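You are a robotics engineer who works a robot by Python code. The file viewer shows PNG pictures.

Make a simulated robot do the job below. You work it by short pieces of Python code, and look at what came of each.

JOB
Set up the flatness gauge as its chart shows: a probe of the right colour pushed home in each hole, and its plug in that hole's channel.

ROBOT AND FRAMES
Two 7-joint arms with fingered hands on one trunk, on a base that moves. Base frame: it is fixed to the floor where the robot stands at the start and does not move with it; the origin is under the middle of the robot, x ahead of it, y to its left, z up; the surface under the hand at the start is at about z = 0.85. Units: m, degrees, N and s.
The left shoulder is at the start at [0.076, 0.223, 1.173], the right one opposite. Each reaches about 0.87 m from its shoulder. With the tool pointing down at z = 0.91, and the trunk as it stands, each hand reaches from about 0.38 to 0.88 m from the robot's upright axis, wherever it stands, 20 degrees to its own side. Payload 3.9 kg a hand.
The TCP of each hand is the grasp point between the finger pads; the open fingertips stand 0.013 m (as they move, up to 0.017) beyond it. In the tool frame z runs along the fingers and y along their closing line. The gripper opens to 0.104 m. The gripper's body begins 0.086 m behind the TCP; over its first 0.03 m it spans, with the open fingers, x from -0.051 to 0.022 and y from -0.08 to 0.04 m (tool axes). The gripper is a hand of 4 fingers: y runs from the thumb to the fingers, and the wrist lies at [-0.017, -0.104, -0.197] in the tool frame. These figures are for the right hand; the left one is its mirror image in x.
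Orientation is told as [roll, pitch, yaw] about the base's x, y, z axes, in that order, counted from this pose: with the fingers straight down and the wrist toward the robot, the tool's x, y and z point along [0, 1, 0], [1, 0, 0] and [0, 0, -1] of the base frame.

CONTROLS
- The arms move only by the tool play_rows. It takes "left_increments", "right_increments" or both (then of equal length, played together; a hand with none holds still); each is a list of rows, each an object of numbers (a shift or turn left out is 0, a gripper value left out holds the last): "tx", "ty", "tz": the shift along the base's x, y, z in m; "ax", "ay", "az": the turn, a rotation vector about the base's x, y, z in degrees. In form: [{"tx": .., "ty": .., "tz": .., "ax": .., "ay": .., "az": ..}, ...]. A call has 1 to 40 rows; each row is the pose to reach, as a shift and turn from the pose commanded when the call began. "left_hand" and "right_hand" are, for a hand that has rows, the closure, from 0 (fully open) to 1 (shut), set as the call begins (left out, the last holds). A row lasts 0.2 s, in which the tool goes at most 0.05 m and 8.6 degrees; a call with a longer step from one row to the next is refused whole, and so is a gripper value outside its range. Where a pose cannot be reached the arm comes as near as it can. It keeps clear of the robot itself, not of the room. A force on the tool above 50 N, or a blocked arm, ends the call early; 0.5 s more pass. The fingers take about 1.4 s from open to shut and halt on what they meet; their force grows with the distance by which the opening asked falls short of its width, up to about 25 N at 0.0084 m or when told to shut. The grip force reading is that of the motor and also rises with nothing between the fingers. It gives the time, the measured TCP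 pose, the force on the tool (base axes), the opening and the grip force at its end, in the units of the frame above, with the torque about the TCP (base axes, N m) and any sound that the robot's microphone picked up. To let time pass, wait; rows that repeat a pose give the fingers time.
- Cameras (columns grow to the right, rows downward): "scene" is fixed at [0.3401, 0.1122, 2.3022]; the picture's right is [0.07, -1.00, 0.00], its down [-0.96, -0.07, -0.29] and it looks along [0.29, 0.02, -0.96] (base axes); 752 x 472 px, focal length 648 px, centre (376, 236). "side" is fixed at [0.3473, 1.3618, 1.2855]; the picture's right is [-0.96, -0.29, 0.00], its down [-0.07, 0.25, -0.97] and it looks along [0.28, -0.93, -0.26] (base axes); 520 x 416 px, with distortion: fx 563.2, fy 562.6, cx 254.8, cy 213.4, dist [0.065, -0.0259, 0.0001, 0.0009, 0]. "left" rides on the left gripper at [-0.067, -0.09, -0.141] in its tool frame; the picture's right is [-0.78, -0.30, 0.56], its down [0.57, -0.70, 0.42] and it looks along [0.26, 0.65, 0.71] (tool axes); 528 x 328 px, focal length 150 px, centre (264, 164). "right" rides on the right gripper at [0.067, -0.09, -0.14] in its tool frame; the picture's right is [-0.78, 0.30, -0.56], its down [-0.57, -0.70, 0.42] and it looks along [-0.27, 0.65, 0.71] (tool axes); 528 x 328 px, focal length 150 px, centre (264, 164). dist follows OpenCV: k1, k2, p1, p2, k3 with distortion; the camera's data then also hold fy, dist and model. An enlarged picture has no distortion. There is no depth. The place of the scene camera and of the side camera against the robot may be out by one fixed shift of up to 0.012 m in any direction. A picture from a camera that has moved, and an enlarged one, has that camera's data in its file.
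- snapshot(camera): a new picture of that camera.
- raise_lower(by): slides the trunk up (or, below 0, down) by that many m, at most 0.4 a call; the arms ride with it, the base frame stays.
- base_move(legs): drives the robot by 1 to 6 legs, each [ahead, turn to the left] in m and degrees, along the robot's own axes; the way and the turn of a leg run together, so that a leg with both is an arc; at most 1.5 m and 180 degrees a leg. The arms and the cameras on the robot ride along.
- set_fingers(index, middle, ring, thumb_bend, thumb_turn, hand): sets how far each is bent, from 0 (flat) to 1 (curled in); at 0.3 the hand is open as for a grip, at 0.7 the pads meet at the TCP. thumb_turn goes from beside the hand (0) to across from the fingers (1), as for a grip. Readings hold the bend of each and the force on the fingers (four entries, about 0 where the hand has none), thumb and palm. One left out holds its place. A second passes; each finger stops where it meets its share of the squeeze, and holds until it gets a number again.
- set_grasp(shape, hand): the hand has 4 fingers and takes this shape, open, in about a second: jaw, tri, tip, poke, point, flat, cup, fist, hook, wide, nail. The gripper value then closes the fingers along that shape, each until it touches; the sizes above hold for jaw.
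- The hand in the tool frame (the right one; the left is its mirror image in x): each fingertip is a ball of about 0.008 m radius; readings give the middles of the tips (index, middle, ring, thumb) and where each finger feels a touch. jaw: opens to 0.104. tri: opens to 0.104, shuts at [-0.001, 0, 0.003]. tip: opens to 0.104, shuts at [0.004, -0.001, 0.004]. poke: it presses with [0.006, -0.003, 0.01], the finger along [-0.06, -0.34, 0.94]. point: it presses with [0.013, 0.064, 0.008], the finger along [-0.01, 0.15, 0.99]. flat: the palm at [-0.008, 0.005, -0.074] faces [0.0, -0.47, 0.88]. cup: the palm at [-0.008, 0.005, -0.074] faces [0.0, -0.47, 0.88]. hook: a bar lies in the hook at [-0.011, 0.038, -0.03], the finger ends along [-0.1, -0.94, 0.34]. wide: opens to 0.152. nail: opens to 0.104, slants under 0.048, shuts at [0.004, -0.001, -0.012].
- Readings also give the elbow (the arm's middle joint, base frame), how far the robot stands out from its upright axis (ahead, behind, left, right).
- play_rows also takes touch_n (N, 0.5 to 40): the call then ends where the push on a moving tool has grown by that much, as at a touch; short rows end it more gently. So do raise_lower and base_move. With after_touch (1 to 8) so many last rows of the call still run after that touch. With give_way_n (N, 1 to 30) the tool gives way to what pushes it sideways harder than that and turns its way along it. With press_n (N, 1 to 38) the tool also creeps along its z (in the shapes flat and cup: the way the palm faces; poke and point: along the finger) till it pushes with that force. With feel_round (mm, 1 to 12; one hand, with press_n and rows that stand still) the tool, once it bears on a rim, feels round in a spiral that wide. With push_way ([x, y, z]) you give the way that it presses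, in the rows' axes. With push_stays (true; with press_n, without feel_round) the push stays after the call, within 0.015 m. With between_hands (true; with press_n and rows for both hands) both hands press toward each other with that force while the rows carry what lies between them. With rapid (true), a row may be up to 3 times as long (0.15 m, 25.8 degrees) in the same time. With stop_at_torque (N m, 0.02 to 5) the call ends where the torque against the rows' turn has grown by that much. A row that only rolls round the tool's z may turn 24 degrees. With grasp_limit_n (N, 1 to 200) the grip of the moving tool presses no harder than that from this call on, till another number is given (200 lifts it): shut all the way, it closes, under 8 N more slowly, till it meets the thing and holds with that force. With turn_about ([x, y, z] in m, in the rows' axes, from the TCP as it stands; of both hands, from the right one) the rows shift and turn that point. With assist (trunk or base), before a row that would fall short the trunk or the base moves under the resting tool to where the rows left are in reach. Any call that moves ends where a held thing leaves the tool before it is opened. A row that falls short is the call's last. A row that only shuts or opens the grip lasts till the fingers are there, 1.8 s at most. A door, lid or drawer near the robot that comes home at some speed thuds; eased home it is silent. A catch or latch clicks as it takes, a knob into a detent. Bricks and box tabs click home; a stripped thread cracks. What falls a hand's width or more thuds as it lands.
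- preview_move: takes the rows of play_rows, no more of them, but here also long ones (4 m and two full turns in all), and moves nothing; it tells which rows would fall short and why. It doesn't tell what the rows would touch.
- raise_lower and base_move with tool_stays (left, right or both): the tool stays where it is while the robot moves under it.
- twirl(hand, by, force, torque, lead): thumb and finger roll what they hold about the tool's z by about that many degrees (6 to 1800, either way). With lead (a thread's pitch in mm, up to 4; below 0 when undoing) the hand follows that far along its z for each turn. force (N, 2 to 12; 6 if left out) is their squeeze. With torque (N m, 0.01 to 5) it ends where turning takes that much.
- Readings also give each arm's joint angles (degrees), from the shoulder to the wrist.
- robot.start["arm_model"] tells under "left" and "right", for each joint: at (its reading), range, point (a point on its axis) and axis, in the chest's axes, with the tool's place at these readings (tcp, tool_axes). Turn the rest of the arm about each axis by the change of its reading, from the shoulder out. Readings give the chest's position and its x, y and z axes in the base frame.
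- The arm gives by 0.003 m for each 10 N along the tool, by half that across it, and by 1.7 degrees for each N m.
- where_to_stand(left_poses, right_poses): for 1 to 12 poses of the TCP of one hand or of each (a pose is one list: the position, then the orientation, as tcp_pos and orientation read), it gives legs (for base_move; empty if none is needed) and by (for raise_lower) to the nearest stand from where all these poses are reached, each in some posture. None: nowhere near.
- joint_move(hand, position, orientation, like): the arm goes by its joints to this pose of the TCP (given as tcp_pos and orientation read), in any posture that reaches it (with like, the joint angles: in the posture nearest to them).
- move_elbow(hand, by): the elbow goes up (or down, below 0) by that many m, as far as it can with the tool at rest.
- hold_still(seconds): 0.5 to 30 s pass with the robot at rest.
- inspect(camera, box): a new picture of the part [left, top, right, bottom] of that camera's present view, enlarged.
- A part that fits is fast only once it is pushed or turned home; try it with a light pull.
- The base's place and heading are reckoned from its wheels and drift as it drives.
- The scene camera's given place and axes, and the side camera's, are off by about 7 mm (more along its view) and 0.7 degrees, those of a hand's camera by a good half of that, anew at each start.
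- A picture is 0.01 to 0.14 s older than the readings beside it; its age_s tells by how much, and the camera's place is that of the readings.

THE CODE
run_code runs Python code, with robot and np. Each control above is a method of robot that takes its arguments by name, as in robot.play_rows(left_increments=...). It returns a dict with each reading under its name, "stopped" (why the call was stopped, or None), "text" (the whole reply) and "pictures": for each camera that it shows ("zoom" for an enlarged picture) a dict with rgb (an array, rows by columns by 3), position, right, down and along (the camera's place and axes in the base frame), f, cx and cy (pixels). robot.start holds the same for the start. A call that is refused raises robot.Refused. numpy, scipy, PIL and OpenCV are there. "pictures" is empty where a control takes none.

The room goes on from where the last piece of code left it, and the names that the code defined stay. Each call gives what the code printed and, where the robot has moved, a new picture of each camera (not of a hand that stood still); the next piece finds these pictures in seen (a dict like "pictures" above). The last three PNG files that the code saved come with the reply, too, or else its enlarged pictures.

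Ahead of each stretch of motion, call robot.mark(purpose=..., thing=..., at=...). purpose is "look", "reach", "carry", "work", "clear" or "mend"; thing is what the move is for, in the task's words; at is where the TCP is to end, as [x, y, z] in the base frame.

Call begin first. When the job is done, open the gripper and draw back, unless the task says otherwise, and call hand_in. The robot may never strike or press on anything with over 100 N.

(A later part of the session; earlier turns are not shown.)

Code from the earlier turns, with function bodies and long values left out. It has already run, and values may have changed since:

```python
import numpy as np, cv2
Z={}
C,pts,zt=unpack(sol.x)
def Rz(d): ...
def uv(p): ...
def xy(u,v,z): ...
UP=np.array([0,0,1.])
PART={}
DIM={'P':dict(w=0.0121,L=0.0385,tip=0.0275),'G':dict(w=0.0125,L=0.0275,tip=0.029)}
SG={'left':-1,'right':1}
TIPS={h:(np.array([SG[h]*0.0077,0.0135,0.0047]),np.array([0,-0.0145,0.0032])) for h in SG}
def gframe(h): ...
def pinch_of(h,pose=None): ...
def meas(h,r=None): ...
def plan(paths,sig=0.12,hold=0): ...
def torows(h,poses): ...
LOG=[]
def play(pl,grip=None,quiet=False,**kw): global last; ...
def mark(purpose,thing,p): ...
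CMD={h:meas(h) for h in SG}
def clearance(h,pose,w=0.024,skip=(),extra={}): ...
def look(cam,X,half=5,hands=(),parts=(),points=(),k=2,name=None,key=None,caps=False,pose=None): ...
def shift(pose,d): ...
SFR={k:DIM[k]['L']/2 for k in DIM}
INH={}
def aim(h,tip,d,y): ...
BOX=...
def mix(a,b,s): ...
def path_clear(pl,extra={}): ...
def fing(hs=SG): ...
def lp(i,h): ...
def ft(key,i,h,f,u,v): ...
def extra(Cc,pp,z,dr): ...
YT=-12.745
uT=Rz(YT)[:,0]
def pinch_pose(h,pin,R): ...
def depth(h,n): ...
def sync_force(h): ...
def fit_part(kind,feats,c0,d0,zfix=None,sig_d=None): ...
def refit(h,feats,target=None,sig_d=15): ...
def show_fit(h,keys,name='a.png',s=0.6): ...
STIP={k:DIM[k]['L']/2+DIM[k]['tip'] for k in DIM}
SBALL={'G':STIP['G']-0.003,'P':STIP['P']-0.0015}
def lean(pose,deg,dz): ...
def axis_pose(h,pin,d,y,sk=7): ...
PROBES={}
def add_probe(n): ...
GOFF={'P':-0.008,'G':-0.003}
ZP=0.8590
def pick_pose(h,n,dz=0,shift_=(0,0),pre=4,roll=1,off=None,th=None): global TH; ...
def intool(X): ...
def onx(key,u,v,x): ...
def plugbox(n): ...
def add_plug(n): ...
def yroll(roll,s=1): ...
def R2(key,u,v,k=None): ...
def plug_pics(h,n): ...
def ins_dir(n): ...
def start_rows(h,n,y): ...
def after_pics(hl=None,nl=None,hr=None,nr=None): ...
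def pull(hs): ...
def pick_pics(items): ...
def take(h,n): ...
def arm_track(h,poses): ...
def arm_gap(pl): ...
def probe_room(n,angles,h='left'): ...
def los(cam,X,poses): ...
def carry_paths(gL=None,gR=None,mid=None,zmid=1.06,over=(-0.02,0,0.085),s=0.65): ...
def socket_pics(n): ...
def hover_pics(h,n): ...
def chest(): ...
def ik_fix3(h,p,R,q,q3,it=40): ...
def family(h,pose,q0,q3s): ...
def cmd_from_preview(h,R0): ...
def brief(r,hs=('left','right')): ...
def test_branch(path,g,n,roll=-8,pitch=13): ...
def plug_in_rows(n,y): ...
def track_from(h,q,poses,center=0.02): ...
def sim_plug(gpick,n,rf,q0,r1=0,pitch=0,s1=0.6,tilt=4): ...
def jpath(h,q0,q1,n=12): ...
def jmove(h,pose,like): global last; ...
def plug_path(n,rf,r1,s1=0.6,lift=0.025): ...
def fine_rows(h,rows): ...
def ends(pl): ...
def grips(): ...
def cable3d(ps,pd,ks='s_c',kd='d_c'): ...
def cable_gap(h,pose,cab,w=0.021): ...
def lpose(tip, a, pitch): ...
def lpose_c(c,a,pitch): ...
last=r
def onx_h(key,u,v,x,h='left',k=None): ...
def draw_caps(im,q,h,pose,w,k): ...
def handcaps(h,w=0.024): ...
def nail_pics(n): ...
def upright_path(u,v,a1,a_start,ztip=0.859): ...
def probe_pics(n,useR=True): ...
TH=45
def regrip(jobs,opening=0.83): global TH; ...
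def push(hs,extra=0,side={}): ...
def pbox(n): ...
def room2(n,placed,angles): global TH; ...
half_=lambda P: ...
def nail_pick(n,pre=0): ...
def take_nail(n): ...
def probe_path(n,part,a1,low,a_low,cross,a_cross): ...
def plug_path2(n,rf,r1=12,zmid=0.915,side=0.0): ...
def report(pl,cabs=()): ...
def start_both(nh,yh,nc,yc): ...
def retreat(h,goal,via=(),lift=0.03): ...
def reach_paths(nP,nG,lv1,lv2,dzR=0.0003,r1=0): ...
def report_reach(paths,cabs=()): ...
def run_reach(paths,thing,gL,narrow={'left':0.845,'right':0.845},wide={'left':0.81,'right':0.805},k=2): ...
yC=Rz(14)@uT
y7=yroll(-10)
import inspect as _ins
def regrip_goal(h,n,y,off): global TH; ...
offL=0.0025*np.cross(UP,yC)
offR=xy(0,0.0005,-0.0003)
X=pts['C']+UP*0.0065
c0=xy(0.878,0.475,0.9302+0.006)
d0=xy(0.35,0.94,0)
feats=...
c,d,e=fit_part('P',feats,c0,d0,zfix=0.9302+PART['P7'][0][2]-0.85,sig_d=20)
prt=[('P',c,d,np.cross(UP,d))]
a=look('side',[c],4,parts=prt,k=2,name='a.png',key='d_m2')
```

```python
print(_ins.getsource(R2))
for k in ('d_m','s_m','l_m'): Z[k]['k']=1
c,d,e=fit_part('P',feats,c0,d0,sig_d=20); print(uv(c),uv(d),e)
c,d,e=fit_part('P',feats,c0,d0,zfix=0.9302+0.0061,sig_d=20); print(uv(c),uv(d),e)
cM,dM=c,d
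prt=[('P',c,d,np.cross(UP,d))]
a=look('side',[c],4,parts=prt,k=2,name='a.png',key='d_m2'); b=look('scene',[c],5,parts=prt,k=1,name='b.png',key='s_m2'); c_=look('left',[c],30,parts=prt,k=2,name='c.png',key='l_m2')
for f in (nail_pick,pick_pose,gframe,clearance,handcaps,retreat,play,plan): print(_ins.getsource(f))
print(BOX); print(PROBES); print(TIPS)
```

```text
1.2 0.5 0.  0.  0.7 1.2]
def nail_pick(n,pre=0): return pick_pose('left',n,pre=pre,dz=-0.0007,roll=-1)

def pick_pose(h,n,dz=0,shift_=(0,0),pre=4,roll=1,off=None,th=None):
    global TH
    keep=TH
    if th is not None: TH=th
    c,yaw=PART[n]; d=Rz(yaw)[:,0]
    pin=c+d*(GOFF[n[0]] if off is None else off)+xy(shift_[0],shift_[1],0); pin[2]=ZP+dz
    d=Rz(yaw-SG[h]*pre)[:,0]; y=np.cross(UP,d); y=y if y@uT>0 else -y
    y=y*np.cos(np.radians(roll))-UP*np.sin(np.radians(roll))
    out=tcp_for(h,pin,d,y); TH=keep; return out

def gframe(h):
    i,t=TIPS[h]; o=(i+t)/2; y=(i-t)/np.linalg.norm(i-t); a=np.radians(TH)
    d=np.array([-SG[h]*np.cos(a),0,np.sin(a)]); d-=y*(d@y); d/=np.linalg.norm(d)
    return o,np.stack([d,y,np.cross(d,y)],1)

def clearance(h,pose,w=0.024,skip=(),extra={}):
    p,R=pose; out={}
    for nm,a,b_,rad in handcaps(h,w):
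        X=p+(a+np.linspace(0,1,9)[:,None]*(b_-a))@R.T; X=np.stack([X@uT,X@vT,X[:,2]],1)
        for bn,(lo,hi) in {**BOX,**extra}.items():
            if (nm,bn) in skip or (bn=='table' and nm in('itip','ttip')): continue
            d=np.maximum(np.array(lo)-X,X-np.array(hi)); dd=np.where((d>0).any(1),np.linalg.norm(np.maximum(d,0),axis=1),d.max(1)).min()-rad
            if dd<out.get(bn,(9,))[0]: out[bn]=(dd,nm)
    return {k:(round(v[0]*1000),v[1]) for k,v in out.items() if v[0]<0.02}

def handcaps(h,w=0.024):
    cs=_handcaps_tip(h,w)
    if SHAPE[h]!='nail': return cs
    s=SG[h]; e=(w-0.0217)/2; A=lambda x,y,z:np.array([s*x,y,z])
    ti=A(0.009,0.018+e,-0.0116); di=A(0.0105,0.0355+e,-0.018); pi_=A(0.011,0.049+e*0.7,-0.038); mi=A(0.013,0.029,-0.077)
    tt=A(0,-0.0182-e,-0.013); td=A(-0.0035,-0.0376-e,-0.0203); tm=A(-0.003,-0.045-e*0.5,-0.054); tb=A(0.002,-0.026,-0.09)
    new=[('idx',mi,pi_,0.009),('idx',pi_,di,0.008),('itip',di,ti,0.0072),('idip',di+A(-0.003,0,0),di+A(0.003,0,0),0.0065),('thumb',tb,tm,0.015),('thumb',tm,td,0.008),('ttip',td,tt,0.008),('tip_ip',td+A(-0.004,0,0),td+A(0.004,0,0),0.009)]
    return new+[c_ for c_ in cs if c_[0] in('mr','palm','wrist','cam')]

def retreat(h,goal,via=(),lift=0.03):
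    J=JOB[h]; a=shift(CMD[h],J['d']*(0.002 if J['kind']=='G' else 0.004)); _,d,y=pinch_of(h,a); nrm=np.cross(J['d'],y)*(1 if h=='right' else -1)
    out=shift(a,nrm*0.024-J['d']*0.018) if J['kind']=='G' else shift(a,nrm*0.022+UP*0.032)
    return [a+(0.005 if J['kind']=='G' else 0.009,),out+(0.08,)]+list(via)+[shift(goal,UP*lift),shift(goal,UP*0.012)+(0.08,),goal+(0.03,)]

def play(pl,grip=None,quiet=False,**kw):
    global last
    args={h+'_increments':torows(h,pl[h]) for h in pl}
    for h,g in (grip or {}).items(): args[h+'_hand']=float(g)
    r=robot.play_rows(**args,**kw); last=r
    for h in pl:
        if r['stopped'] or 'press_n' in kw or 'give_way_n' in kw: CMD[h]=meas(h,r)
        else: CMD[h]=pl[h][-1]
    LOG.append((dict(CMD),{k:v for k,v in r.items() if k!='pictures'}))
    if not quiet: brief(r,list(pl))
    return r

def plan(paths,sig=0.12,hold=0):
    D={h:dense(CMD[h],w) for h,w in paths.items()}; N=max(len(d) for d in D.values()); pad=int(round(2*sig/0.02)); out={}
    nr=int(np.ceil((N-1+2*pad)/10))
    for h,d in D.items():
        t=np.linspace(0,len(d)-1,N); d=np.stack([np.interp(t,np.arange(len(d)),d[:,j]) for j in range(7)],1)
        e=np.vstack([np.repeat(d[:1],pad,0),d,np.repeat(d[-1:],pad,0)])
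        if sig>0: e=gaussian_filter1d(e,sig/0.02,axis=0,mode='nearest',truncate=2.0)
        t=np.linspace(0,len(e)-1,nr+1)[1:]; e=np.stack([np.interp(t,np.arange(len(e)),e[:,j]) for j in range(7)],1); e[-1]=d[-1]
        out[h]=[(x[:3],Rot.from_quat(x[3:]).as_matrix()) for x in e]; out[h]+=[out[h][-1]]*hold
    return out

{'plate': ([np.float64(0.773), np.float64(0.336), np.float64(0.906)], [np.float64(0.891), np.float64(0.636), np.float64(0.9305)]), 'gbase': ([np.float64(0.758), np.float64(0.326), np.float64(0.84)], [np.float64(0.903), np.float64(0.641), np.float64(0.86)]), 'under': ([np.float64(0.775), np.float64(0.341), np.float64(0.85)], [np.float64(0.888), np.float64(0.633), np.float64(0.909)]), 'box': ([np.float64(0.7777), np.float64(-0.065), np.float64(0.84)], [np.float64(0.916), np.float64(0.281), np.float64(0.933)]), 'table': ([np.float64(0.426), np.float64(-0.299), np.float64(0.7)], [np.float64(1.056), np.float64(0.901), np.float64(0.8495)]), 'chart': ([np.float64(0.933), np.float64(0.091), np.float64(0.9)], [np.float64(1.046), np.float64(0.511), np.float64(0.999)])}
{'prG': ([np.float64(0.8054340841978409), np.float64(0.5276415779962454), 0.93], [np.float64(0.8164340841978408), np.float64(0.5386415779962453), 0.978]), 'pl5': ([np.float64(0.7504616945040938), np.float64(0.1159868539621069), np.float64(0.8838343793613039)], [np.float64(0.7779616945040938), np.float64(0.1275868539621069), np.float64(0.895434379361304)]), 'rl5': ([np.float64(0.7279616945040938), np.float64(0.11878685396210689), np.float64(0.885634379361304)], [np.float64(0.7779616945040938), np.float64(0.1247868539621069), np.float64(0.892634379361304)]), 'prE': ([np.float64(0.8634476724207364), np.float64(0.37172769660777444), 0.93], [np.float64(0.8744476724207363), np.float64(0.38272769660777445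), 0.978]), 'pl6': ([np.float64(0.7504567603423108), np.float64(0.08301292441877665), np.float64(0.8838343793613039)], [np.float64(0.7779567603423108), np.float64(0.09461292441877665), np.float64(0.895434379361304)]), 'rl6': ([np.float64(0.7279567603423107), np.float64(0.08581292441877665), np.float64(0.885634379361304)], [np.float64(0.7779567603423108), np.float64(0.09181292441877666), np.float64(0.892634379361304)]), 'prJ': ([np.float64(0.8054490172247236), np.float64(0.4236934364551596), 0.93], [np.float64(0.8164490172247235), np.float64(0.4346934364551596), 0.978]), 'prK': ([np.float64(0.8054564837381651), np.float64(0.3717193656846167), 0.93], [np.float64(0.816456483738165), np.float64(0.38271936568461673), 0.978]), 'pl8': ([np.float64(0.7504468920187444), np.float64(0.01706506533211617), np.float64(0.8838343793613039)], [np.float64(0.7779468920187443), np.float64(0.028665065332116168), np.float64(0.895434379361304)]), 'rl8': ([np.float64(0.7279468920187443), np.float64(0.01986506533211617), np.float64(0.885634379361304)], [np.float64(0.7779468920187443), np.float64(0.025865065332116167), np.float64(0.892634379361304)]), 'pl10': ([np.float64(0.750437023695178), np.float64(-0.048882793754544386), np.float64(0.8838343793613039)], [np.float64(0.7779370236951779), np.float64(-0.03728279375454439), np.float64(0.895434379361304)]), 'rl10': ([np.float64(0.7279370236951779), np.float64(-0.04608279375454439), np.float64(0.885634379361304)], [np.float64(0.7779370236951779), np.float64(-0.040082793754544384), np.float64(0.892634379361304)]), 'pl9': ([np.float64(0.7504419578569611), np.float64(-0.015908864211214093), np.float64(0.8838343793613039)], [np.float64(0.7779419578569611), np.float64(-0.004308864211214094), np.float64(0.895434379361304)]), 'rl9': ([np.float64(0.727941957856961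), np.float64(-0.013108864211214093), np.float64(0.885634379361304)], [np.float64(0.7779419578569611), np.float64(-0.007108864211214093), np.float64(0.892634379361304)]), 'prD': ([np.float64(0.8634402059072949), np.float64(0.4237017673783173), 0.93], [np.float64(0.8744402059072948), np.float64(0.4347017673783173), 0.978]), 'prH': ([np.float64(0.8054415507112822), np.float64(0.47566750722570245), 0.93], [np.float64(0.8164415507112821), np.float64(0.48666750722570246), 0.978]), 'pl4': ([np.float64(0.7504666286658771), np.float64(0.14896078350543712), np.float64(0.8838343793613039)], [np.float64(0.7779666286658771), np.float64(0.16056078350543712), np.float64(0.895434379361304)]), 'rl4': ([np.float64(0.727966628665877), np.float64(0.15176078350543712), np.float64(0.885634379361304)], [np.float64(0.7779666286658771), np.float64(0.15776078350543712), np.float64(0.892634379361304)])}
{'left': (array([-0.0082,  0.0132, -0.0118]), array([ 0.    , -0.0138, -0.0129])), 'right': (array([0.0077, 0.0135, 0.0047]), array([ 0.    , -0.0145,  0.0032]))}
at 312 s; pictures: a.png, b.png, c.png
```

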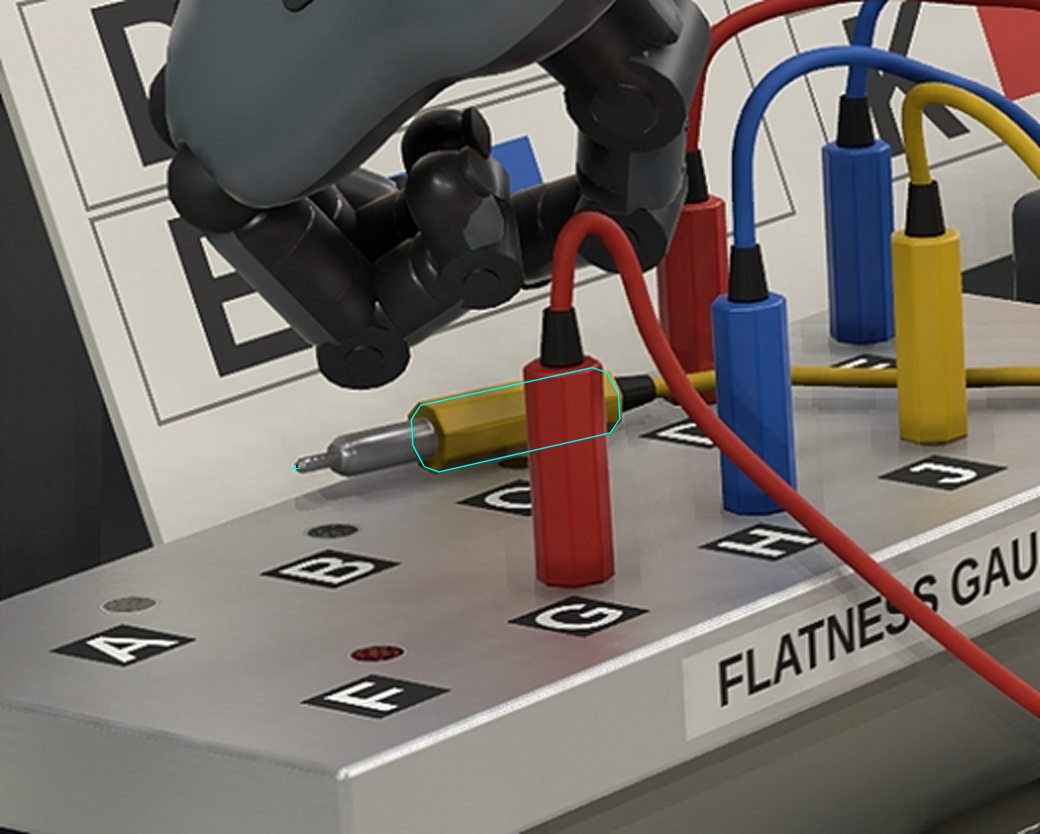

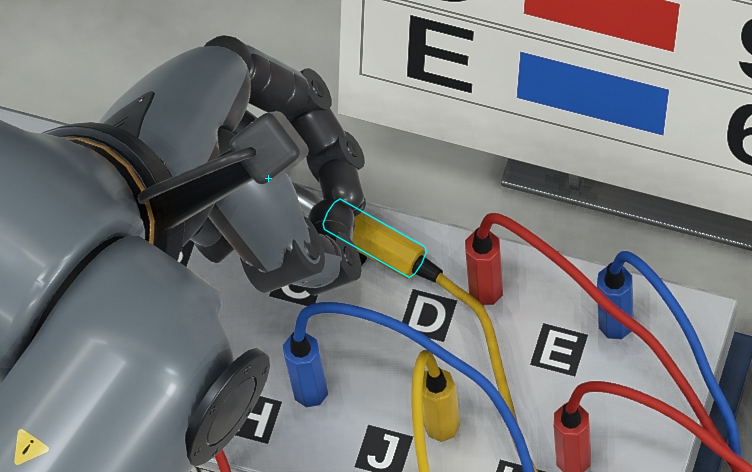

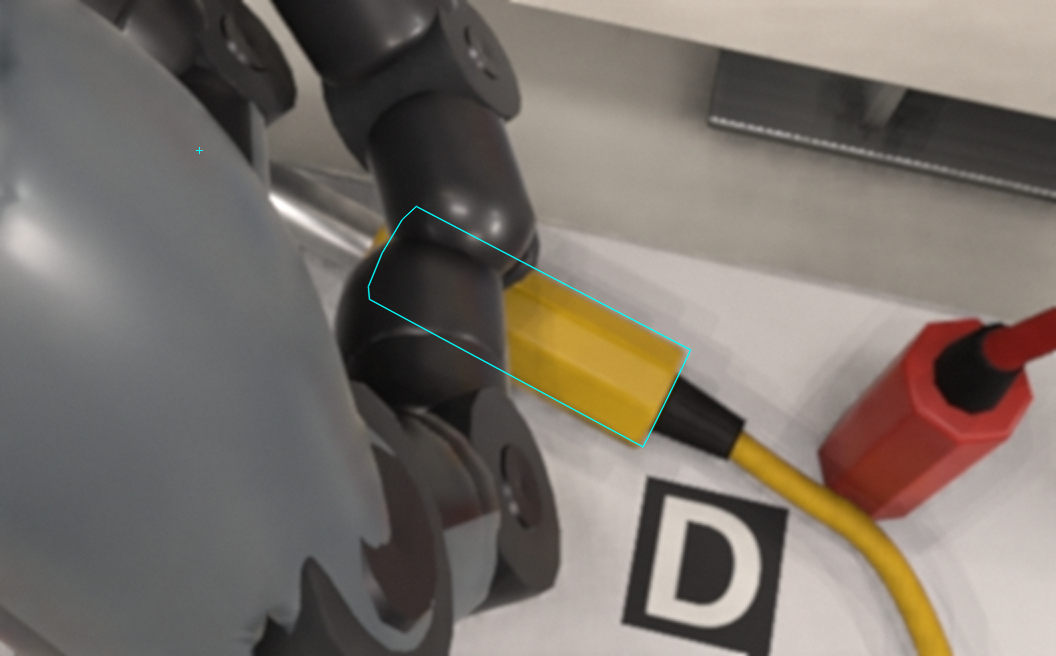

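```python
print(uv(cM),uv(dM))
def showlog(i):
    C_,r=LOG[i]
    if 'left_tcp_pos' not in r: print(i,'-'); return
    ps=meas('left',r); o,d,y=pinch_of('left',ps); n=np.cross(y,d)
    tch=r.get('left_touch'); 
    print(i,'t',r['time_s'],'pinch',np.round(uv(o),4),'w',r['left_grip_width'],'ff',r['left_finger forces'][0],r['left_finger forces'][4],'F',np.round(uv(np.array(r.get('left_mean force',r['left_wrist_force']))),1),
      'touch',[np.round(uv(ps[0]+ps[1]@np.array(t)),4).tolist() for t in tch if t is not None] if tch else None,'tips',r['left_fingertips'][0],r['left_fingertips'][3], (r['stopped'] or '')[:40])
for i in range(len(LOG)-32,len(LOG)): showlog(i)
```

```text
[0.8754 0.475  0.9367] [0.2676 0.9635 0.0034]
80 t 219.5 pinch [0.7743 0.4727 1.0983] w 0.0001 ff 0.1 0.0 F [ 0.1  0.4 -0.2] touch None tips [-0.0067, 0.0016, 0.0043] [0.0021, -0.0048, 0.0023] 
81 t 220.6 pinch [0.7799 0.4736 1.0957] w 0.0001 ff 0.0 0.1 F [ 0.6  0.6 -0.6] touch None tips [-0.0067, 0.0016, 0.0043] [0.0021, -0.0048, 0.0023] 
82 t 225.6 pinch [0.7208 0.4927 0.8711] w 0.0199 ff 0.0 1.2 F [0.2 0.8 2. ] touch [[0.7057, 0.5132, 0.8492]] tips [-0.008, 0.0174, 0.0046] [0.001, -0.0185, 0.0034] 
83 t 227.1 pinch [0.7203 0.4922 0.8702] w 0.0116 ff 3.1 2.9 F [-0.1 -0.   1.2] touch [[0.7302, 0.5013, 0.8575], [0.7173, 0.5051, 0.8595]] tips [-0.0081, 0.0126, 0.0051] [0.001, -0.0129, 0.0022] 
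84 t 231.7 pinch [0.7131 0.4657 1.032 ] w 0.0 ff 0.0 0.0 F [-0.4  0.6  0.1] touch None tips [-0.0063, 0.0084, 0.0031] [0.0001, -0.0094, 0.0023] stopped in row 22 (left hand): the held 
85 t 236.9 pinch [0.7128 0.4707 0.905 ] w 0.0217 ff 0.0 0.0 F [ 0.6 -0.4  0.2] touch None tips [-0.0091, 0.018, -0.0116] [0.0, -0.0182, -0.013] 
86 t 239.5 pinch [0.7155 0.4751 0.86  ] w 0.0185 ff 0.1 2.3 F [0.  0.4 0.8] touch [[0.6972, 0.4813, 0.8496]] tips [-0.0093, 0.0163, -0.0118] [0.0006, -0.0168, -0.013] 
87 t 240.9 pinch [0.7161 0.4761 0.8598] w 0.0091 ff 3.6 3.2 F [ 0.1 -0.3  1.8] touch [[0.7223, 0.4755, 0.8572], [0.7085, 0.4787, 0.858]] tips [-0.0073, 0.01, -0.0121] [0.0, -0.0154, -0.0134] 
88 t 245.7 pinch [0.6897 0.4727 0.9163] w 0.0078 ff 3.7 3.9 F [ 0.  -0.6 -0.3] touch [[0.6959, 0.474, 0.9141], [0.6841, 0.4671, 0.916]] tips [-0.0075, 0.0102, -0.0102] [0.0007, -0.0131, -0.014] 
89 t 250.2 pinch [0.8686 0.4334 0.9959] w 0.0078 ff 3.6 3.7 F [ 0.9 -0.7 -0.6] touch [[0.8736, 0.4326, 0.9942], [0.8619, 0.4269, 0.9965]] tips [-0.0075, 0.0102, -0.0102] [0.001, -0.0136, -0.0131] 
90 t 253.2 pinch [0.869  0.4328 0.9772] w 0.0068 ff 7.5 7.6 F [-0.1  0.3  2.8] touch [[0.8752, 0.4314, 0.9738], [0.8629, 0.4256, 0.9765]] tips [-0.0075, 0.0102, -0.0102] [0.0002, -0.0143, -0.0133] stopped in row 12 (left hand): the force
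91 t 255.3 pinch [0.8695 0.4294 0.9741] w 0.0189 ff 0.0 0.0 F [-0.6 -0.4 -0.1] touch None tips [-0.0088, 0.0158, -0.0128] [0.0002, -0.0179, -0.0133] 
92 t 256.4 pinch [0.8697 0.4303 0.9739] w 0.0097 ff 13.2 10.9 F [0.7 0.5 0.3] touch [[0.875, 0.4316, 0.9654], [0.8635, 0.4241, 0.9753]] tips [-0.0083, 0.0113, -0.0109] [0.001, -0.0141, -0.0142] 
93 t 259.0 pinch [0.8698 0.4319 0.959 ] w 0.0096 ff 18.3 15.2 F [ 3.2  1.7 10. ] touch [[0.875, 0.4337, 0.9513], [0.8637, 0.4268, 0.9605]] tips [-0.0077, 0.0115, -0.0131] [0.0004, -0.0136, -0.0139] 
94 t 260.0 pinch [0.8703 0.4326 0.9622] w 0.0073 ff 12.8 10.9 F [-0.   2.4 -0.7] touch [[0.8759, 0.4335, 0.9532], [0.8643, 0.4287, 0.9634]] tips [-0.0084, 0.0105, -0.0115] [0.001, -0.0134, -0.0132] 
95 t 265.0 pinch [0.5786 0.6674 0.8598] w 0.0204 ff 0.1 2.7 F [ 2.  -0.3  3.5] touch [[0.559, 0.6709, 0.8497]] tips [-0.0094, 0.0169, -0.0128] [0.0012, -0.0178, -0.0131] 
96 t 267.1 pinch [0.5785 0.6669 0.8593] w 0.0094 ff 10.3 7.2 F [ 0.2 -0.   2.5] touch [[0.5848, 0.6698, 0.855], [0.5699, 0.667, 0.8577]] tips [-0.0086, 0.0101, -0.0124] [0.0, -0.0146, -0.014] 
97 t 274.3 pinch [0.8076 0.4813 0.9949] w 0.0089 ff 3.4 3.3 F [-0.4 -1.   1.3] touch [[0.8094, 0.4867, 0.9939], [0.8092, 0.4731, 0.9948]] tips [-0.0086, 0.0101, -0.0124] [0.001, -0.0148, -0.0149] 
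98 t 277.1 pinch [0.807  0.4826 0.9722] w 0.0089 ff 3.7 3.6 F [-0.1  0.5  0.9] touch [[0.8102, 0.4871, 0.9699], [0.8094, 0.4742, 0.9727]] tips [-0.0086, 0.0101, -0.0124] [0.001, -0.0148, -0.0149] 
99 t 280.0 pinch [0.8107 0.4832 0.9736] w 0.0172 ff 0.0 0.1 F [-1.  -0.8  1.5] touch None tips [-0.0091, 0.0151, -0.0119] [-0.0013, -0.0171, -0.0138] 
100 t 281.3 pinch [0.8103 0.4844 0.9746] w 0.0079 ff 14.7 13.0 F [-0.3  0.5  1. ] touch [[0.8111, 0.4893, 0.9661], [0.812, 0.4759, 0.9741]] tips [-0.0076, 0.0102, -0.0103] [0.0006, -0.0132, -0.0132] 
101 t 283.9 pinch [0.8059 0.4825 0.9599] w 0.0084 ff 18.2 14.4 F [-0.7  3.5  8.6] touch [[0.808, 0.4871, 0.9522], [0.8096, 0.4744, 0.9586]] tips [-0.0078, 0.0096, -0.0118] [0.0017, -0.0136, -0.0136] 
102 t 285.2 pinch [0.8078 0.4833 0.9559] w 0.0099 ff 19.3 17.1 F [-2.9  2.8 14.9] touch [[0.8091, 0.487, 0.9494], [0.8107, 0.4745, 0.9547]] tips [-0.008, 0.01, -0.0131] [0.0017, -0.0136, -0.0136] 
103 t 286.1 pinch [0.8069 0.4849 0.9574] w 0.0069 ff 14.0 11.4 F [-3.2  1.6  0. ] touch [[0.809, 0.4894, 0.9486], [0.8109, 0.4756, 0.9541]] tips [-0.0076, 0.0103, -0.0108] [0.0017, -0.013, -0.0127] 
104 t 289.4 pinch [0.7865 0.4819 0.9903] w 0.0167 ff 0.0 0.0 F [-0.5 -1.  -0.4] touch None tips [-0.009, 0.0148, -0.0127] [-0.0005, -0.0172, -0.0133] 
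105 t 294.5 pinch [0.5511 0.5425 0.8605] w 0.0191 ff 0.0 0.0 F [-0.1 -1.   5.6] touch None tips [-0.0087, 0.016, -0.0123] [0.0008, -0.0184, -0.0127] 
106 t 296.6 pinch [0.5521 0.5429 0.8602] w 0.0071 ff 8.3 7.6 F [-1.  -0.8  5. ] touch [[0.5556, 0.5477, 0.8577], [0.5423, 0.546, 0.8571]] tips [-0.0072, 0.0075, -0.0108] [0.0012, -0.0149, -0.0138] 
107 t 300.6 pinch [0.6505 0.5006 0.9415] w 0.0066 ff 7.9 7.8 F [ 1.   0.1 -0.5] touch [[0.6555, 0.4994, 0.9378], [0.6439, 0.4929, 0.9383]] tips [-0.0072, 0.0075, -0.0108] [0.0011, -0.015, -0.0135] 
108 t 305.4 pinch [0.8696 0.4838 0.9939] w 0.0065 ff 7.8 7.8 F [ 0.3 -0.1  0.2] touch [[0.8731, 0.482, 0.99], [0.8612, 0.4781, 0.9904]] tips [-0.0072, 0.0075, -0.0108] [0.0011, -0.015, -0.0135] 
109 t 308.0 pinch [0.8711 0.4851 0.9727] w 0.0065 ff 7.9 7.7 F [ 0.4 -0.6 -0.2] touch [[0.8748, 0.4825, 0.9684], [0.8617, 0.4784, 0.969]] tips [-0.0072, 0.0075, -0.0108] [0.0011, -0.015, -0.0135] 
110 t 310.2 pinch [0.8681 0.4843 0.9748] w 0.0168 ff 0.0 0.1 F [0.6 0.  0.6] touch None tips [-0.0093, 0.0149, -0.0124] [-0.0001, -0.0169, -0.0124] 
111 t 311.6 pinch [0.867  0.4837 0.9748] w 0.0001 ff 0.1 0.1 F [-0.   0.1  0.4] touch None tips [-0.0081, 0.0039, -0.0138] [-0.0002, -0.0062, -0.0148] stopped in row 1 (left hand): the held t
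at 312 s; pictures: none, as the robot has not moved
```

```python
for h in SG: CMD[h]=cmd_from_preview(h,CMD[h][1]); print(h,np.round(uv(pinch_of(h)[0]),4))
print(GOFF,ZP,TH)
yawM=np.degrees(np.arctan2(dM[1],dM[0])); PART['P6']=(np.r_[cM[:2],0.8561],yawM)
DZ=0.9302-0.85
def plate_pick(th,off=None,pre=0,dz=-0.0007,roll=-1):
    p,R=pick_pose('left','P6',pre=pre,dz=dz,roll=roll,off=off,th=th); return p+UP*DZ,R
for th in (30,35,40,45,50):
    g=plate_pick(th)
    print(th,clearance('left',g,0.019,skip=(('itip','plate'),('ttip','plate'),('itip','under'),('ttip','under')),extra=PROBES))
```

```text
left [[-0.7, 0.1, 0.5], [-0.0, -0.2, -0.4], [0.3, -0.6, -0.4], [0.4, 0.6, 0.3]]
left [0.8671 0.4832 0.9742]
right [[-0.2, -0.1, 0.2], [-0.1, -0.5, 0.3], [-0.2, -0.0, -0.2], [0.5, 0.6, -0.4]]
right [0.7397 0.056  0.8888]
{'P': -0.008, 'G': -0.003} 0.859 45
30 {'plate': (0, 'tip_ip'), 'chart': (8, 'idx'), 'prJ': (0, 'thumb'), 'prD': (10, 'palm'), 'prH': (7, 'thumb')}
35 {'plate': (-1, 'tip_ip'), 'chart': (9, 'idx'), 'prJ': (-4, 'thumb'), 'prD': (6, 'palm'), 'prH': (9, 'thumb')}
40 {'plate': (-1, 'tip_ip'), 'chart': (9, 'idx'), 'prE': (20, 'palm'), 'prJ': (-6, 'thumb'), 'prK': (18, 'wrist'), 'prD': (3, 'palm'), 'prH': (10, 'tip_ip')}
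45 {'plate': (-2, 'tip_ip'), 'under': (19, 'tip_ip'), 'chart': (10, 'idx'), 'prE': (13, 'palm'), 'prJ': (-8, 'thumb'), 'prK': (9, 'wrist'), 'prD': (2, 'palm'), 'prH': (10, 'tip_ip')}
50 {'plate': (-3, 'tip_ip'), 'under': (18, 'cam'), 'chart': (10, 'idx'), 'prE': (7, 'palm'), 'prJ': (-9, 'thumb'), 'prK': (1, 'wrist'), 'prD': (2, 'palm'), 'prH': (10, 'tip_ip')}
at 312 s; pictures: scene, side
```

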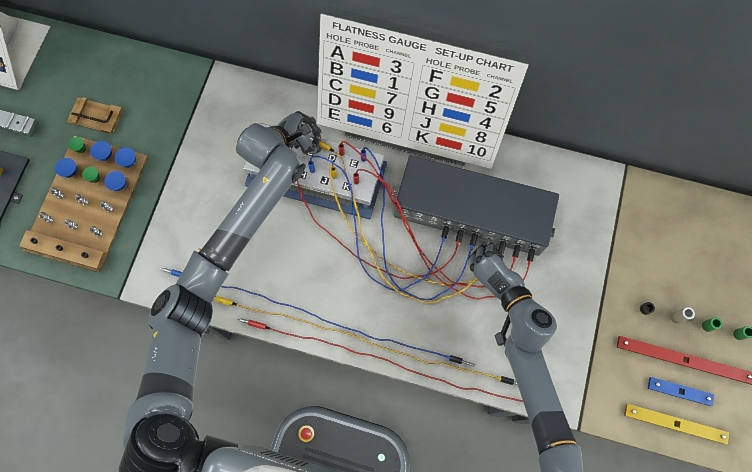

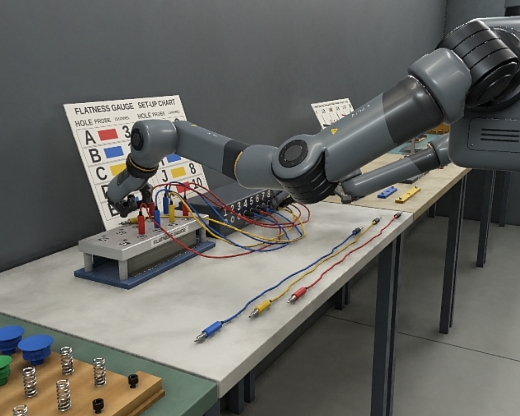

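```python
res=[]
SK=(('itip','plate'),('ttip','plate'),('itip','under'),('ttip','under'),('tip_ip','plate'),('tip_ip','under'))
for th in (25,30,35,40,45):
  for pre in (-15,-10,-5,0,5,10):
    for roll in (-1,5,10):
      for off in (-0.008,-0.004):
        g=plate_pick(th,off=off,pre=pre,roll=roll); cl=clearance('left',g,0.019,skip=SK,extra=PROBES)
        res.append((min(v[0] for v in cl.values()),th,pre,roll,off,cl))
for th in (25,30,35,40,45):
    for r in sorted([r for r in res if r[1]==th],key=lambda r:-r[0])[:4]: print(r)
print()
for th in (25,30,35,40,45):
    g=plate_pick(th); INH['left']=None; 
    k,c,d='P',cM,dM
    INH['left']=(k,g[1].T@(c-g[0]),g[1].T@d)
    for a_ in (0,14,25):
        print(th,a_,[clearance('left',aim('left',pts['C']-UP*dep,-UP,Rz(a_)@uT),0.008,extra=PROBES) for dep in (0.016,)])
INH.pop('left')
```

```text
(5, 25, -5, 10, -0.008, {'plate': (10, 'idx'), 'chart': (5, 'idx'), 'prJ': (11, 'thumb'), 'prD': (12, 'palm'), 'prH': (5, 'thumb')})
(5, 25, 0, 5, -0.008, {'plate': (8, 'thumb'), 'chart': (5, 'idx'), 'prJ': (7, 'thumb'), 'prD': (13, 'palm'), 'prH': (6, 'thumb')})
(4, 25, 0, -1, -0.008, {'plate': (4, 'thumb'), 'chart': (7, 'idx'), 'prJ': (4, 'thumb'), 'prD': (13, 'palm'), 'prH': (4, 'thumb')})
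(4, 25, 0, 5, -0.004, {'plate': (8, 'thumb'), 'chart': (4, 'idx'), 'prJ': (10, 'thumb'), 'prD': (14, 'palm'), 'prH': (4, 'thumb')})
(6, 30, -5, 10, -0.008, {'plate': (10, 'idx'), 'chart': (6, 'idx'), 'prJ': (7, 'thumb'), 'prD': (8, 'palm'), 'prH': (6, 'thumb')})
(4, 30, -5, 5, -0.008, {'plate': (7, 'thumb'), 'chart': (7, 'idx'), 'prJ': (5, 'thumb'), 'prD': (8, 'palm'), 'prH': (4, 'thumb')})
(4, 30, -5, 10, -0.004, {'plate': (10, 'thumb'), 'chart': (5, 'idx'), 'prJ': (10, 'thumb'), 'prD': (9, 'palm'), 'prH': (4, 'thumb')})
(4, 30, 0, 5, -0.004, {'plate': (7, 'thumb'), 'chart': (4, 'idx'), 'prJ': (7, 'thumb'), 'prD': (10, 'palm'), 'prH': (5, 'thumb')})
(5, 35, -5, 10, -0.004, {'plate': (10, 'thumb'), 'chart': (5, 'idx'), 'prJ': (6, 'thumb'), 'prD': (5, 'palm'), 'prH': (5, 'thumb')})
(4, 35, -10, 10, -0.008, {'plate': (9, 'idx'), 'chart': (9, 'idx'), 'prJ': (4, 'thumb'), 'prD': (4, 'palm'), 'prH': (4, 'thumb')})
(3, 35, -5, 5, -0.004, {'plate': (7, 'thumb'), 'chart': (7, 'idx'), 'prJ': (4, 'thumb'), 'prD': (4, 'palm'), 'prH': (3, 'thumb')})
(3, 35, -5, 10, -0.008, {'plate': (10, 'thumb'), 'chart': (7, 'idx'), 'prJ': (3, 'thumb'), 'prD': (5, 'palm'), 'prH': (8, 'thumb')})
(2, 40, 0, 10, -0.004, {'plate': (9, 'thumb'), 'chart': (4, 'idx'), 'prE': (19, 'palm'), 'prJ': (2, 'thumb'), 'prD': (3, 'palm'), 'prH': (11, 'thumb')})
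(2, 40, 5, 10, -0.004, {'plate': (9, 'thumb'), 'chart': (2, 'idx'), 'prE': (19, 'palm'), 'prJ': (3, 'thumb'), 'prK': (19, 'cam'), 'prD': (5, 'palm'), 'prH': (12, 'tip_ip')})
(1, 40, -5, 10, -0.004, {'plate': (9, 'thumb'), 'chart': (6, 'idx'), 'prE': (19, 'palm'), 'prJ': (2, 'thumb'), 'prD': (1, 'palm'), 'prH': (6, 'thumb')})
(0, 40, -15, 10, -0.008, {'plate': (7, 'idip'), 'chart': (13, 'idx'), 'prE': (15, 'palm'), 'prJ': (0, 'thumb'), 'prD': (2, 'palm'), 'prH': (1, 'thumb')})
(1, 45, 5, 10, -0.004, {'plate': (9, 'thumb'), 'chart': (3, 'idx'), 'prE': (11, 'palm'), 'prJ': (1, 'thumb'), 'prK': (14, 'wrist'), 'prD': (3, 'palm'), 'prH': (12, 'tip_ip')})
(1, 45, 10, 10, -0.004, {'plate': (9, 'thumb'), 'chart': (1, 'idx'), 'prE': (11, 'palm'), 'prJ': (1, 'thumb'), 'prK': (13, 'wrist'), 'prD': (5, 'palm'), 'prH': (13, 'tip_ip')})
(0, 45, 0, 10, -0.004, {'plate': (9, 'thumb'), 'chart': (5, 'idx'), 'prE': (12, 'palm'), 'prJ': (0, 'thumb'), 'prK': (16, 'wrist'), 'prD': (2, 'palm'), 'prH': (12, 'thumb')})
(-1, 45, -5, 10, -0.004, {'plate': (9, 'thumb'), 'chart': (7, 'idx'), 'prE': (13, 'palm'), 'prJ': (-1, 'thumb'), 'prK': (18, 'palm'), 'prD': (0, 'palm'), 'prH': (7, 'thumb')})

25 0 [{'plate': (2, 'mr'), 'chart': (11, 'idx'), 'prG': (6, 'thumb'), 'prH': (11, 'tip_ip')}]
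25 14 [{'plate': (2, 'mr'), 'prG': (8, 'thumb'), 'prH': (6, 'thumb')}]
25 25 [{'plate': (2, 'mr'), 'prG': (5, 'mr'), 'prH': (2, 'thumb')}]
30 0 [{'plate': (5, 'mr'), 'chart': (11, 'idx'), 'prG': (9, 'thumb'), 'prH': (11, 'tip_ip')}]
30 14 [{'plate': (5, 'mr'), 'prG': (13, 'thumb'), 'prH': (7, 'thumb')}]
30 25 [{'plate': (5, 'mr'), 'prG': (5, 'mr'), 'prH': (4, 'thumb')}]
35 0 [{'plate': (9, 'mr'), 'chart': (11, 'idx'), 'prG': (12, 'thumb'), 'prH': (11, 'tip_ip')}]
35 14 [{'plate': (9, 'mr'), 'prG': (13, 'mr'), 'prH': (7, 'thumb')}]
35 25 [{'plate': (9, 'mr'), 'prG': (5, 'mr'), 'prH': (6, 'thumb')}]
40 0 [{'plate': (13, 'mr'), 'chart': (11, 'idx'), 'prG': (16, 'thumb'), 'prH': (11, 'tip_ip')}]
40 14 [{'plate': (13, 'mr'), 'chart': (20, 'idx'), 'prG': (13, 'mr'), 'prH': (8, 'thumb')}]
40 25 [{'plate': (13, 'mr'), 'prG': (5, 'mr'), 'prH': (7, 'thumb')}]
45 0 [{'plate': (17, 'mr'), 'chart': (11, 'idx'), 'prG': (19, 'thumb'), 'prH': (11, 'tip_ip')}]
45 14 [{'plate': (17, 'mr'), 'chart': (19, 'idx'), 'prG': (13, 'mr'), 'prH': (9, 'thumb')}]
45 25 [{'plate': (17, 'mr'), 'prG': (5, 'mr'), 'prH': (9, 'thumb')}]
at 312 s; pictures: none, as the robot has not moved
```

```python
gM=plate_pick(27,off=-0.0085,pre=-1,roll=-1,dz=-0.0007)
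print(clearance('left',gM,0.019,skip=SK,extra=PROBES), np.round(uv(pinch_of('left',gM)[0]),4))
def at_pinch(h,ps,o): return shift(ps,o-pinch_of(h,ps)[0])
oM=pinch_of('left',gM)[0]
wp=[at_pinch('left',mix(CMD['left'],gM,0.3),xy(0.867,0.480,0.992))+(0.1,34),
    at_pinch('left',mix(CMD['left'],gM,0.7),xy(0.871,0.474,0.992))+(0.1,34),
    shift(gM,UP*0.032)+(0.1,34),shift(gM,UP*0.016)+(0.05,)]
pl=plan({'left':wp})
for ps in pl['left']: print(np.round(uv(pinch_of('left',ps)[0]),3),clearance('left',ps,0.019,skip=SK,extra=PROBES))
tr=arm_gap({'left':pl['left']+[gM]})
print(np.round(track_from('left',last['left_joint angles'],fine_rows('left',pl['left']+[gM]),0.0)[-1]))
print(robot.preview_move(left_increments=torows('left',pl['left']+[gM]))['text'])
```

```text
{'plate': (4, 'thumb'), 'chart': (8, 'idx'), 'prJ': (3, 'thumb'), 'prD': (11, 'palm'), 'prH': (5, 'thumb')} [0.8731 0.4668 0.9385]
[0.867 0.483 0.975] {'chart': (15, 'idx'), 'prG': (17, 'mr'), 'prH': (6, 'tip_ip')}
[0.867 0.482 0.979] {'chart': (14, 'idx'), 'prG': (19, 'mr'), 'prH': (7, 'tip_ip')}
[0.867 0.481 0.984] {'chart': (13, 'idx'), 'prH': (10, 'tip_ip')}
[0.867 0.48  0.989] {'chart': (15, 'idx'), 'prH': (13, 'tip_ip')}
[0.868 0.479 0.992] {'chart': (17, 'idx'), 'prH': (15, 'tip_ip')}
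[0.869 0.478 0.992] {'chart': (18, 'idx'), 'prH': (15, 'tip_ip')}
[0.869 0.476 0.992] {'chart': (18, 'idx'), 'prH': (16, 'tip_ip')}
[0.87  0.475 0.992] {'chart': (17, 'idx'), 'prH': (16, 'tip_ip')}
[0.871 0.473 0.99 ] {'chart': (16, 'idx'), 'prH': (15, 'tip_ip')}
[0.872 0.471 0.984] {'chart': (13, 'idx'), 'prH': (12, 'tip_ip')}
[0.872 0.469 0.978] {'chart': (9, 'idx'), 'prH': (10, 'tip_ip')}
[0.873 0.467 0.97 ] {'chart': (8, 'idx'), 'prJ': (19, 'thumb'), 'prH': (10, 'thumb')}
[0.873 0.467 0.962] {'chart': (8, 'idx'), 'prJ': (12, 'thumb'), 'prH': (9, 'thumb')}
[0.873 0.467 0.956] {'chart': (8, 'idx'), 'prJ': (9, 'thumb'), 'prH': (7, 'thumb')}
[0.873 0.467 0.954] {'plate': (20, 'thumb'), 'chart': (8, 'idx'), 'prJ': (9, 'thumb'), 'prH': (6, 'thumb')}
axis gap between arms min 0.403 at row 15 {'left': 'err 0.0000 margin 51', 'right': 'err 0.0000 margin 61'}
[ 53.  27. -58.  57.   5. -58.  50.   0.]
every row is in reach
left fingertips at the last pose, as now bent (base frame): [[0.957, 0.258, 0.939], [0.943, 0.261, 0.981], [0.94, 0.276, 0.995], [0.949, 0.267, 0.942]]
at 312 s; pictures: scene, side
```

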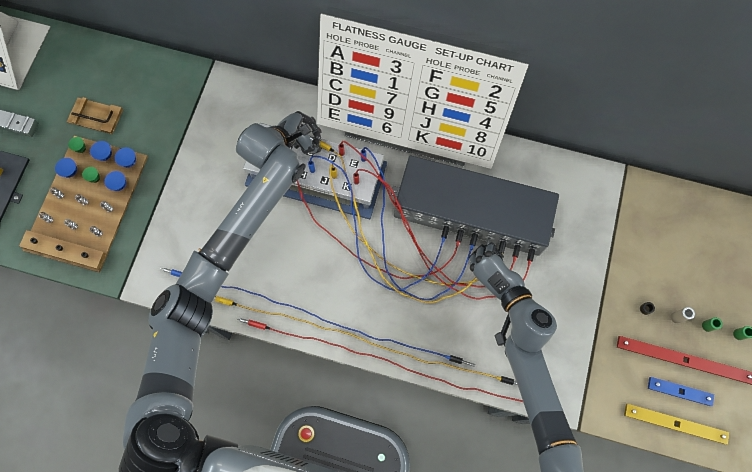

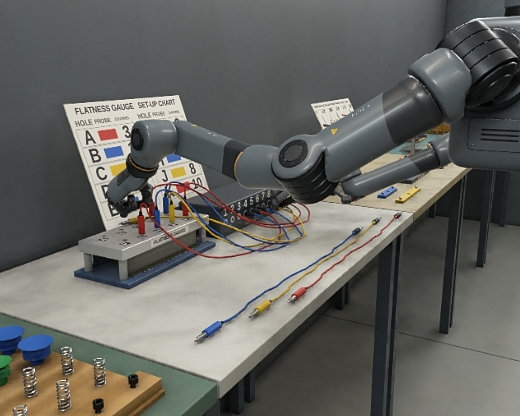

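```python
mark('mend','yellow probe that fell on the gauge plate',gM[0])
play(pl,{'left':0.81})
fing()
prt=[('P',cM,dM,np.cross(UP,dM))]
a=look('side',[cM+UP*0.02],8,hands=['left'],parts=prt,k=2,name='a.png',key='d_m2'); b=look('scene',[cM],7,hands=['left'],parts=prt,k=1,name='b.png',key='s_m2'); c_=look('left',[cM],35,hands=['left'],parts=prt,k=2,name='c.png',key='l_m2')
```

```text
t 314.9 | stop: - | []
  left pinch [0.8725 0.4654 0.9564] err [-0.6 -1.5  1.9] 0.4° F [-0.2 -0.9  2.3] w 0.0197 ff [0.  0.1 0.  0.1] q [ 53  28 -57  60   7 -61  48]
left [[-0.0084, 0.016, -0.0125], [-0.0001, -0.0188, -0.0132]] touch None [0.0, 0.1, 0.0, 0.0, 0.1, 0.1] [0.72, 0.93, 0.95, 0.5, 1.0]
right [[0.0083, 0.0103, 0.0043], [-0.0009, -0.013, 0.0023]] touch [[0.0057, 0.0065, 0.0044], None, None, [0.0007, -0.007, 0.0024]] [14.6, 0.0, 0.1, 0.1, 14.3, 0.0] [0.68, 1.0, 1.0, 0.66, 1.0]
at 315 s; pictures: scene, left, side, a.png, b.png, c.png
```

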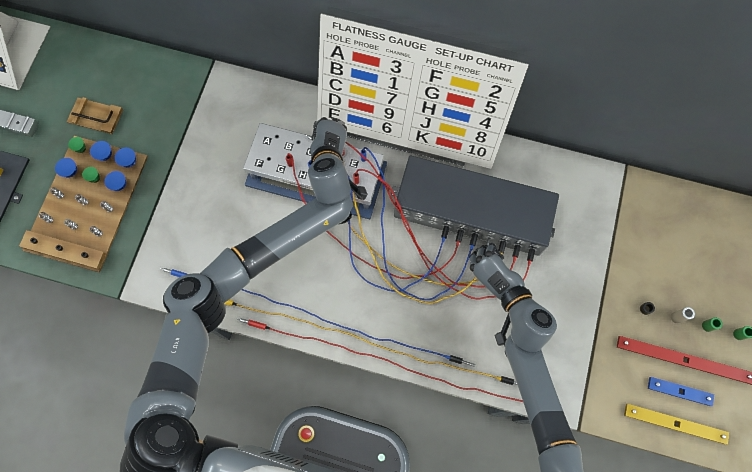

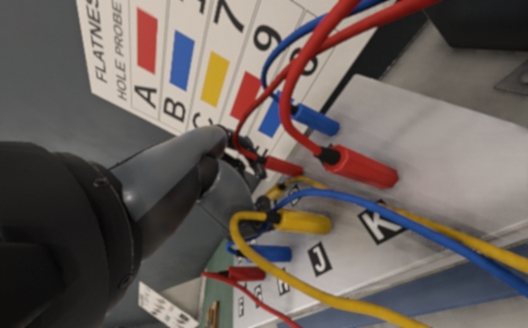

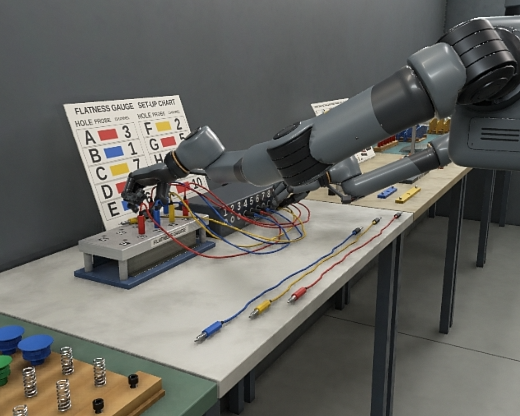

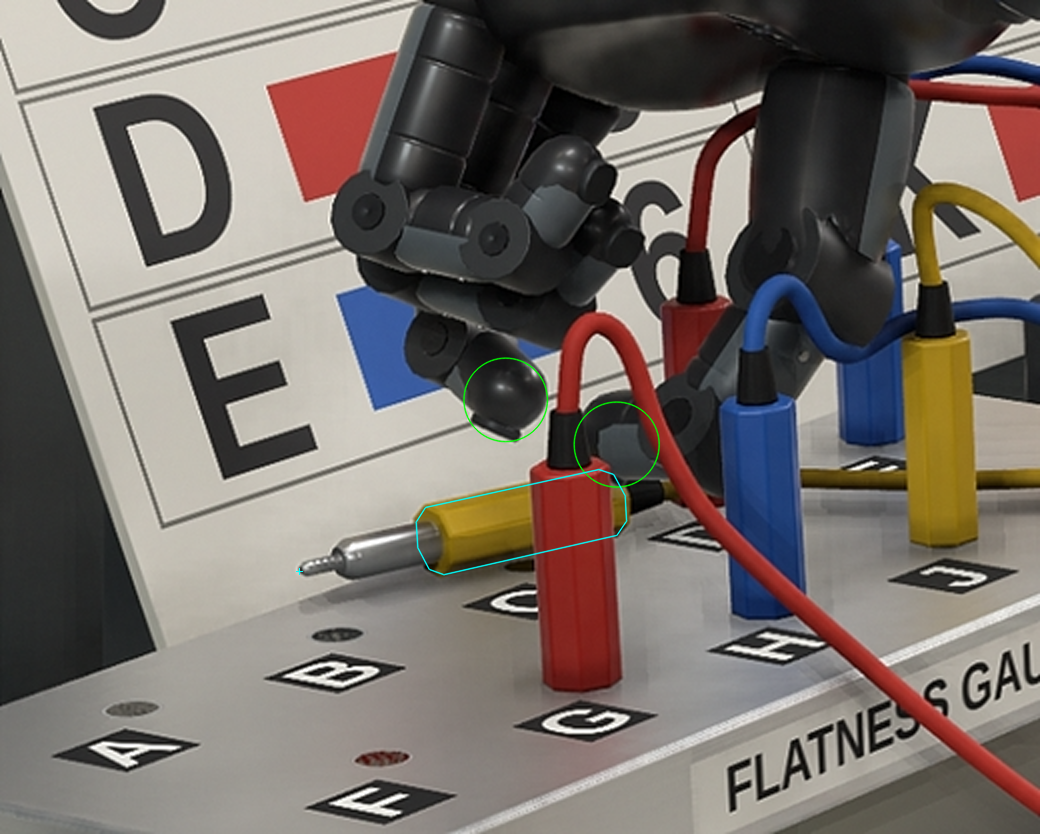

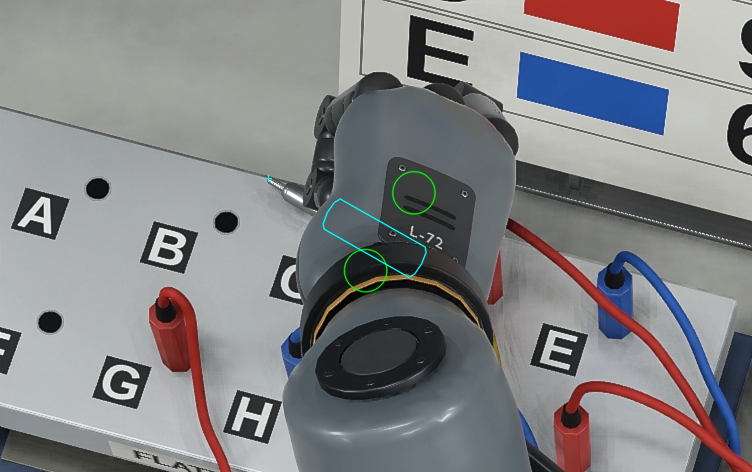

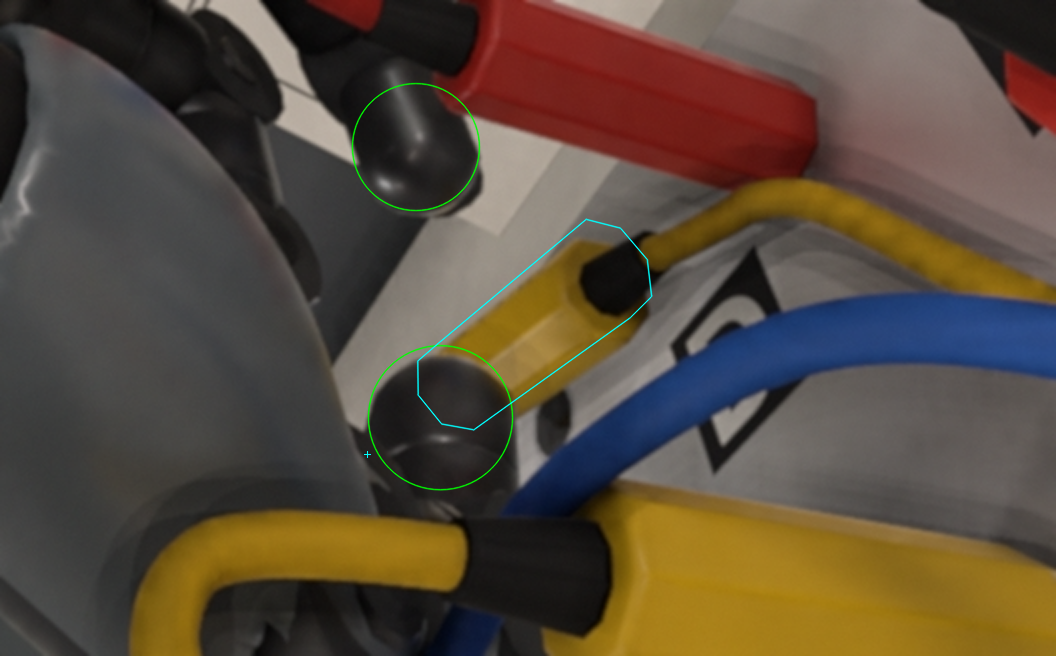

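```python
yM=pinch_of('left',gM)[2]
gM2=shift(gM,-yM*0.001)
pl={'left':[shift(gM2,UP*z) for z in (0.0115,0.007,0.0035,0.001,0,0)]}
play(pl,touch_n=9)
fing()
a=look('side',[cM+UP*0.02],8,hands=['left'],parts=prt,k=2,name='a.png',key='d_m2'); c_=look('left',[cM],35,hands=['left'],parts=prt,k=2,name='c.png',key='l_m2')
```

```text
t 316.3 | stop: - | []
  left pinch [0.8732 0.466  0.9413] err [ 1.  -1.2  2.8] 0.4° F [ 0.4 -0.4  4.4] w 0.021 ff [0.1 0.  0.1 0. ] q [ 52  28 -57  58   6 -59  50]
left [[-0.0084, 0.016, -0.0125], [-0.0001, -0.0188, -0.0132]] touch None [0.1, 0.0, 0.1, 0.0, 0.0, 0.0] [0.72, 0.93, 0.95, 0.5, 1.0]
right [[0.0083, 0.0103, 0.0043], [-0.0009, -0.0126, 0.0016]] touch [[0.0058, 0.0061, 0.0026], None, None, [0.0016, -0.008, 0.0021]] [15.3, 0.1, 0.1, 0.1, 14.9, 0.0] [0.69, 1.0, 1.0, 0.65, 1.0]
at 316 s; pictures: scene, left, side, a.png, c.png
```

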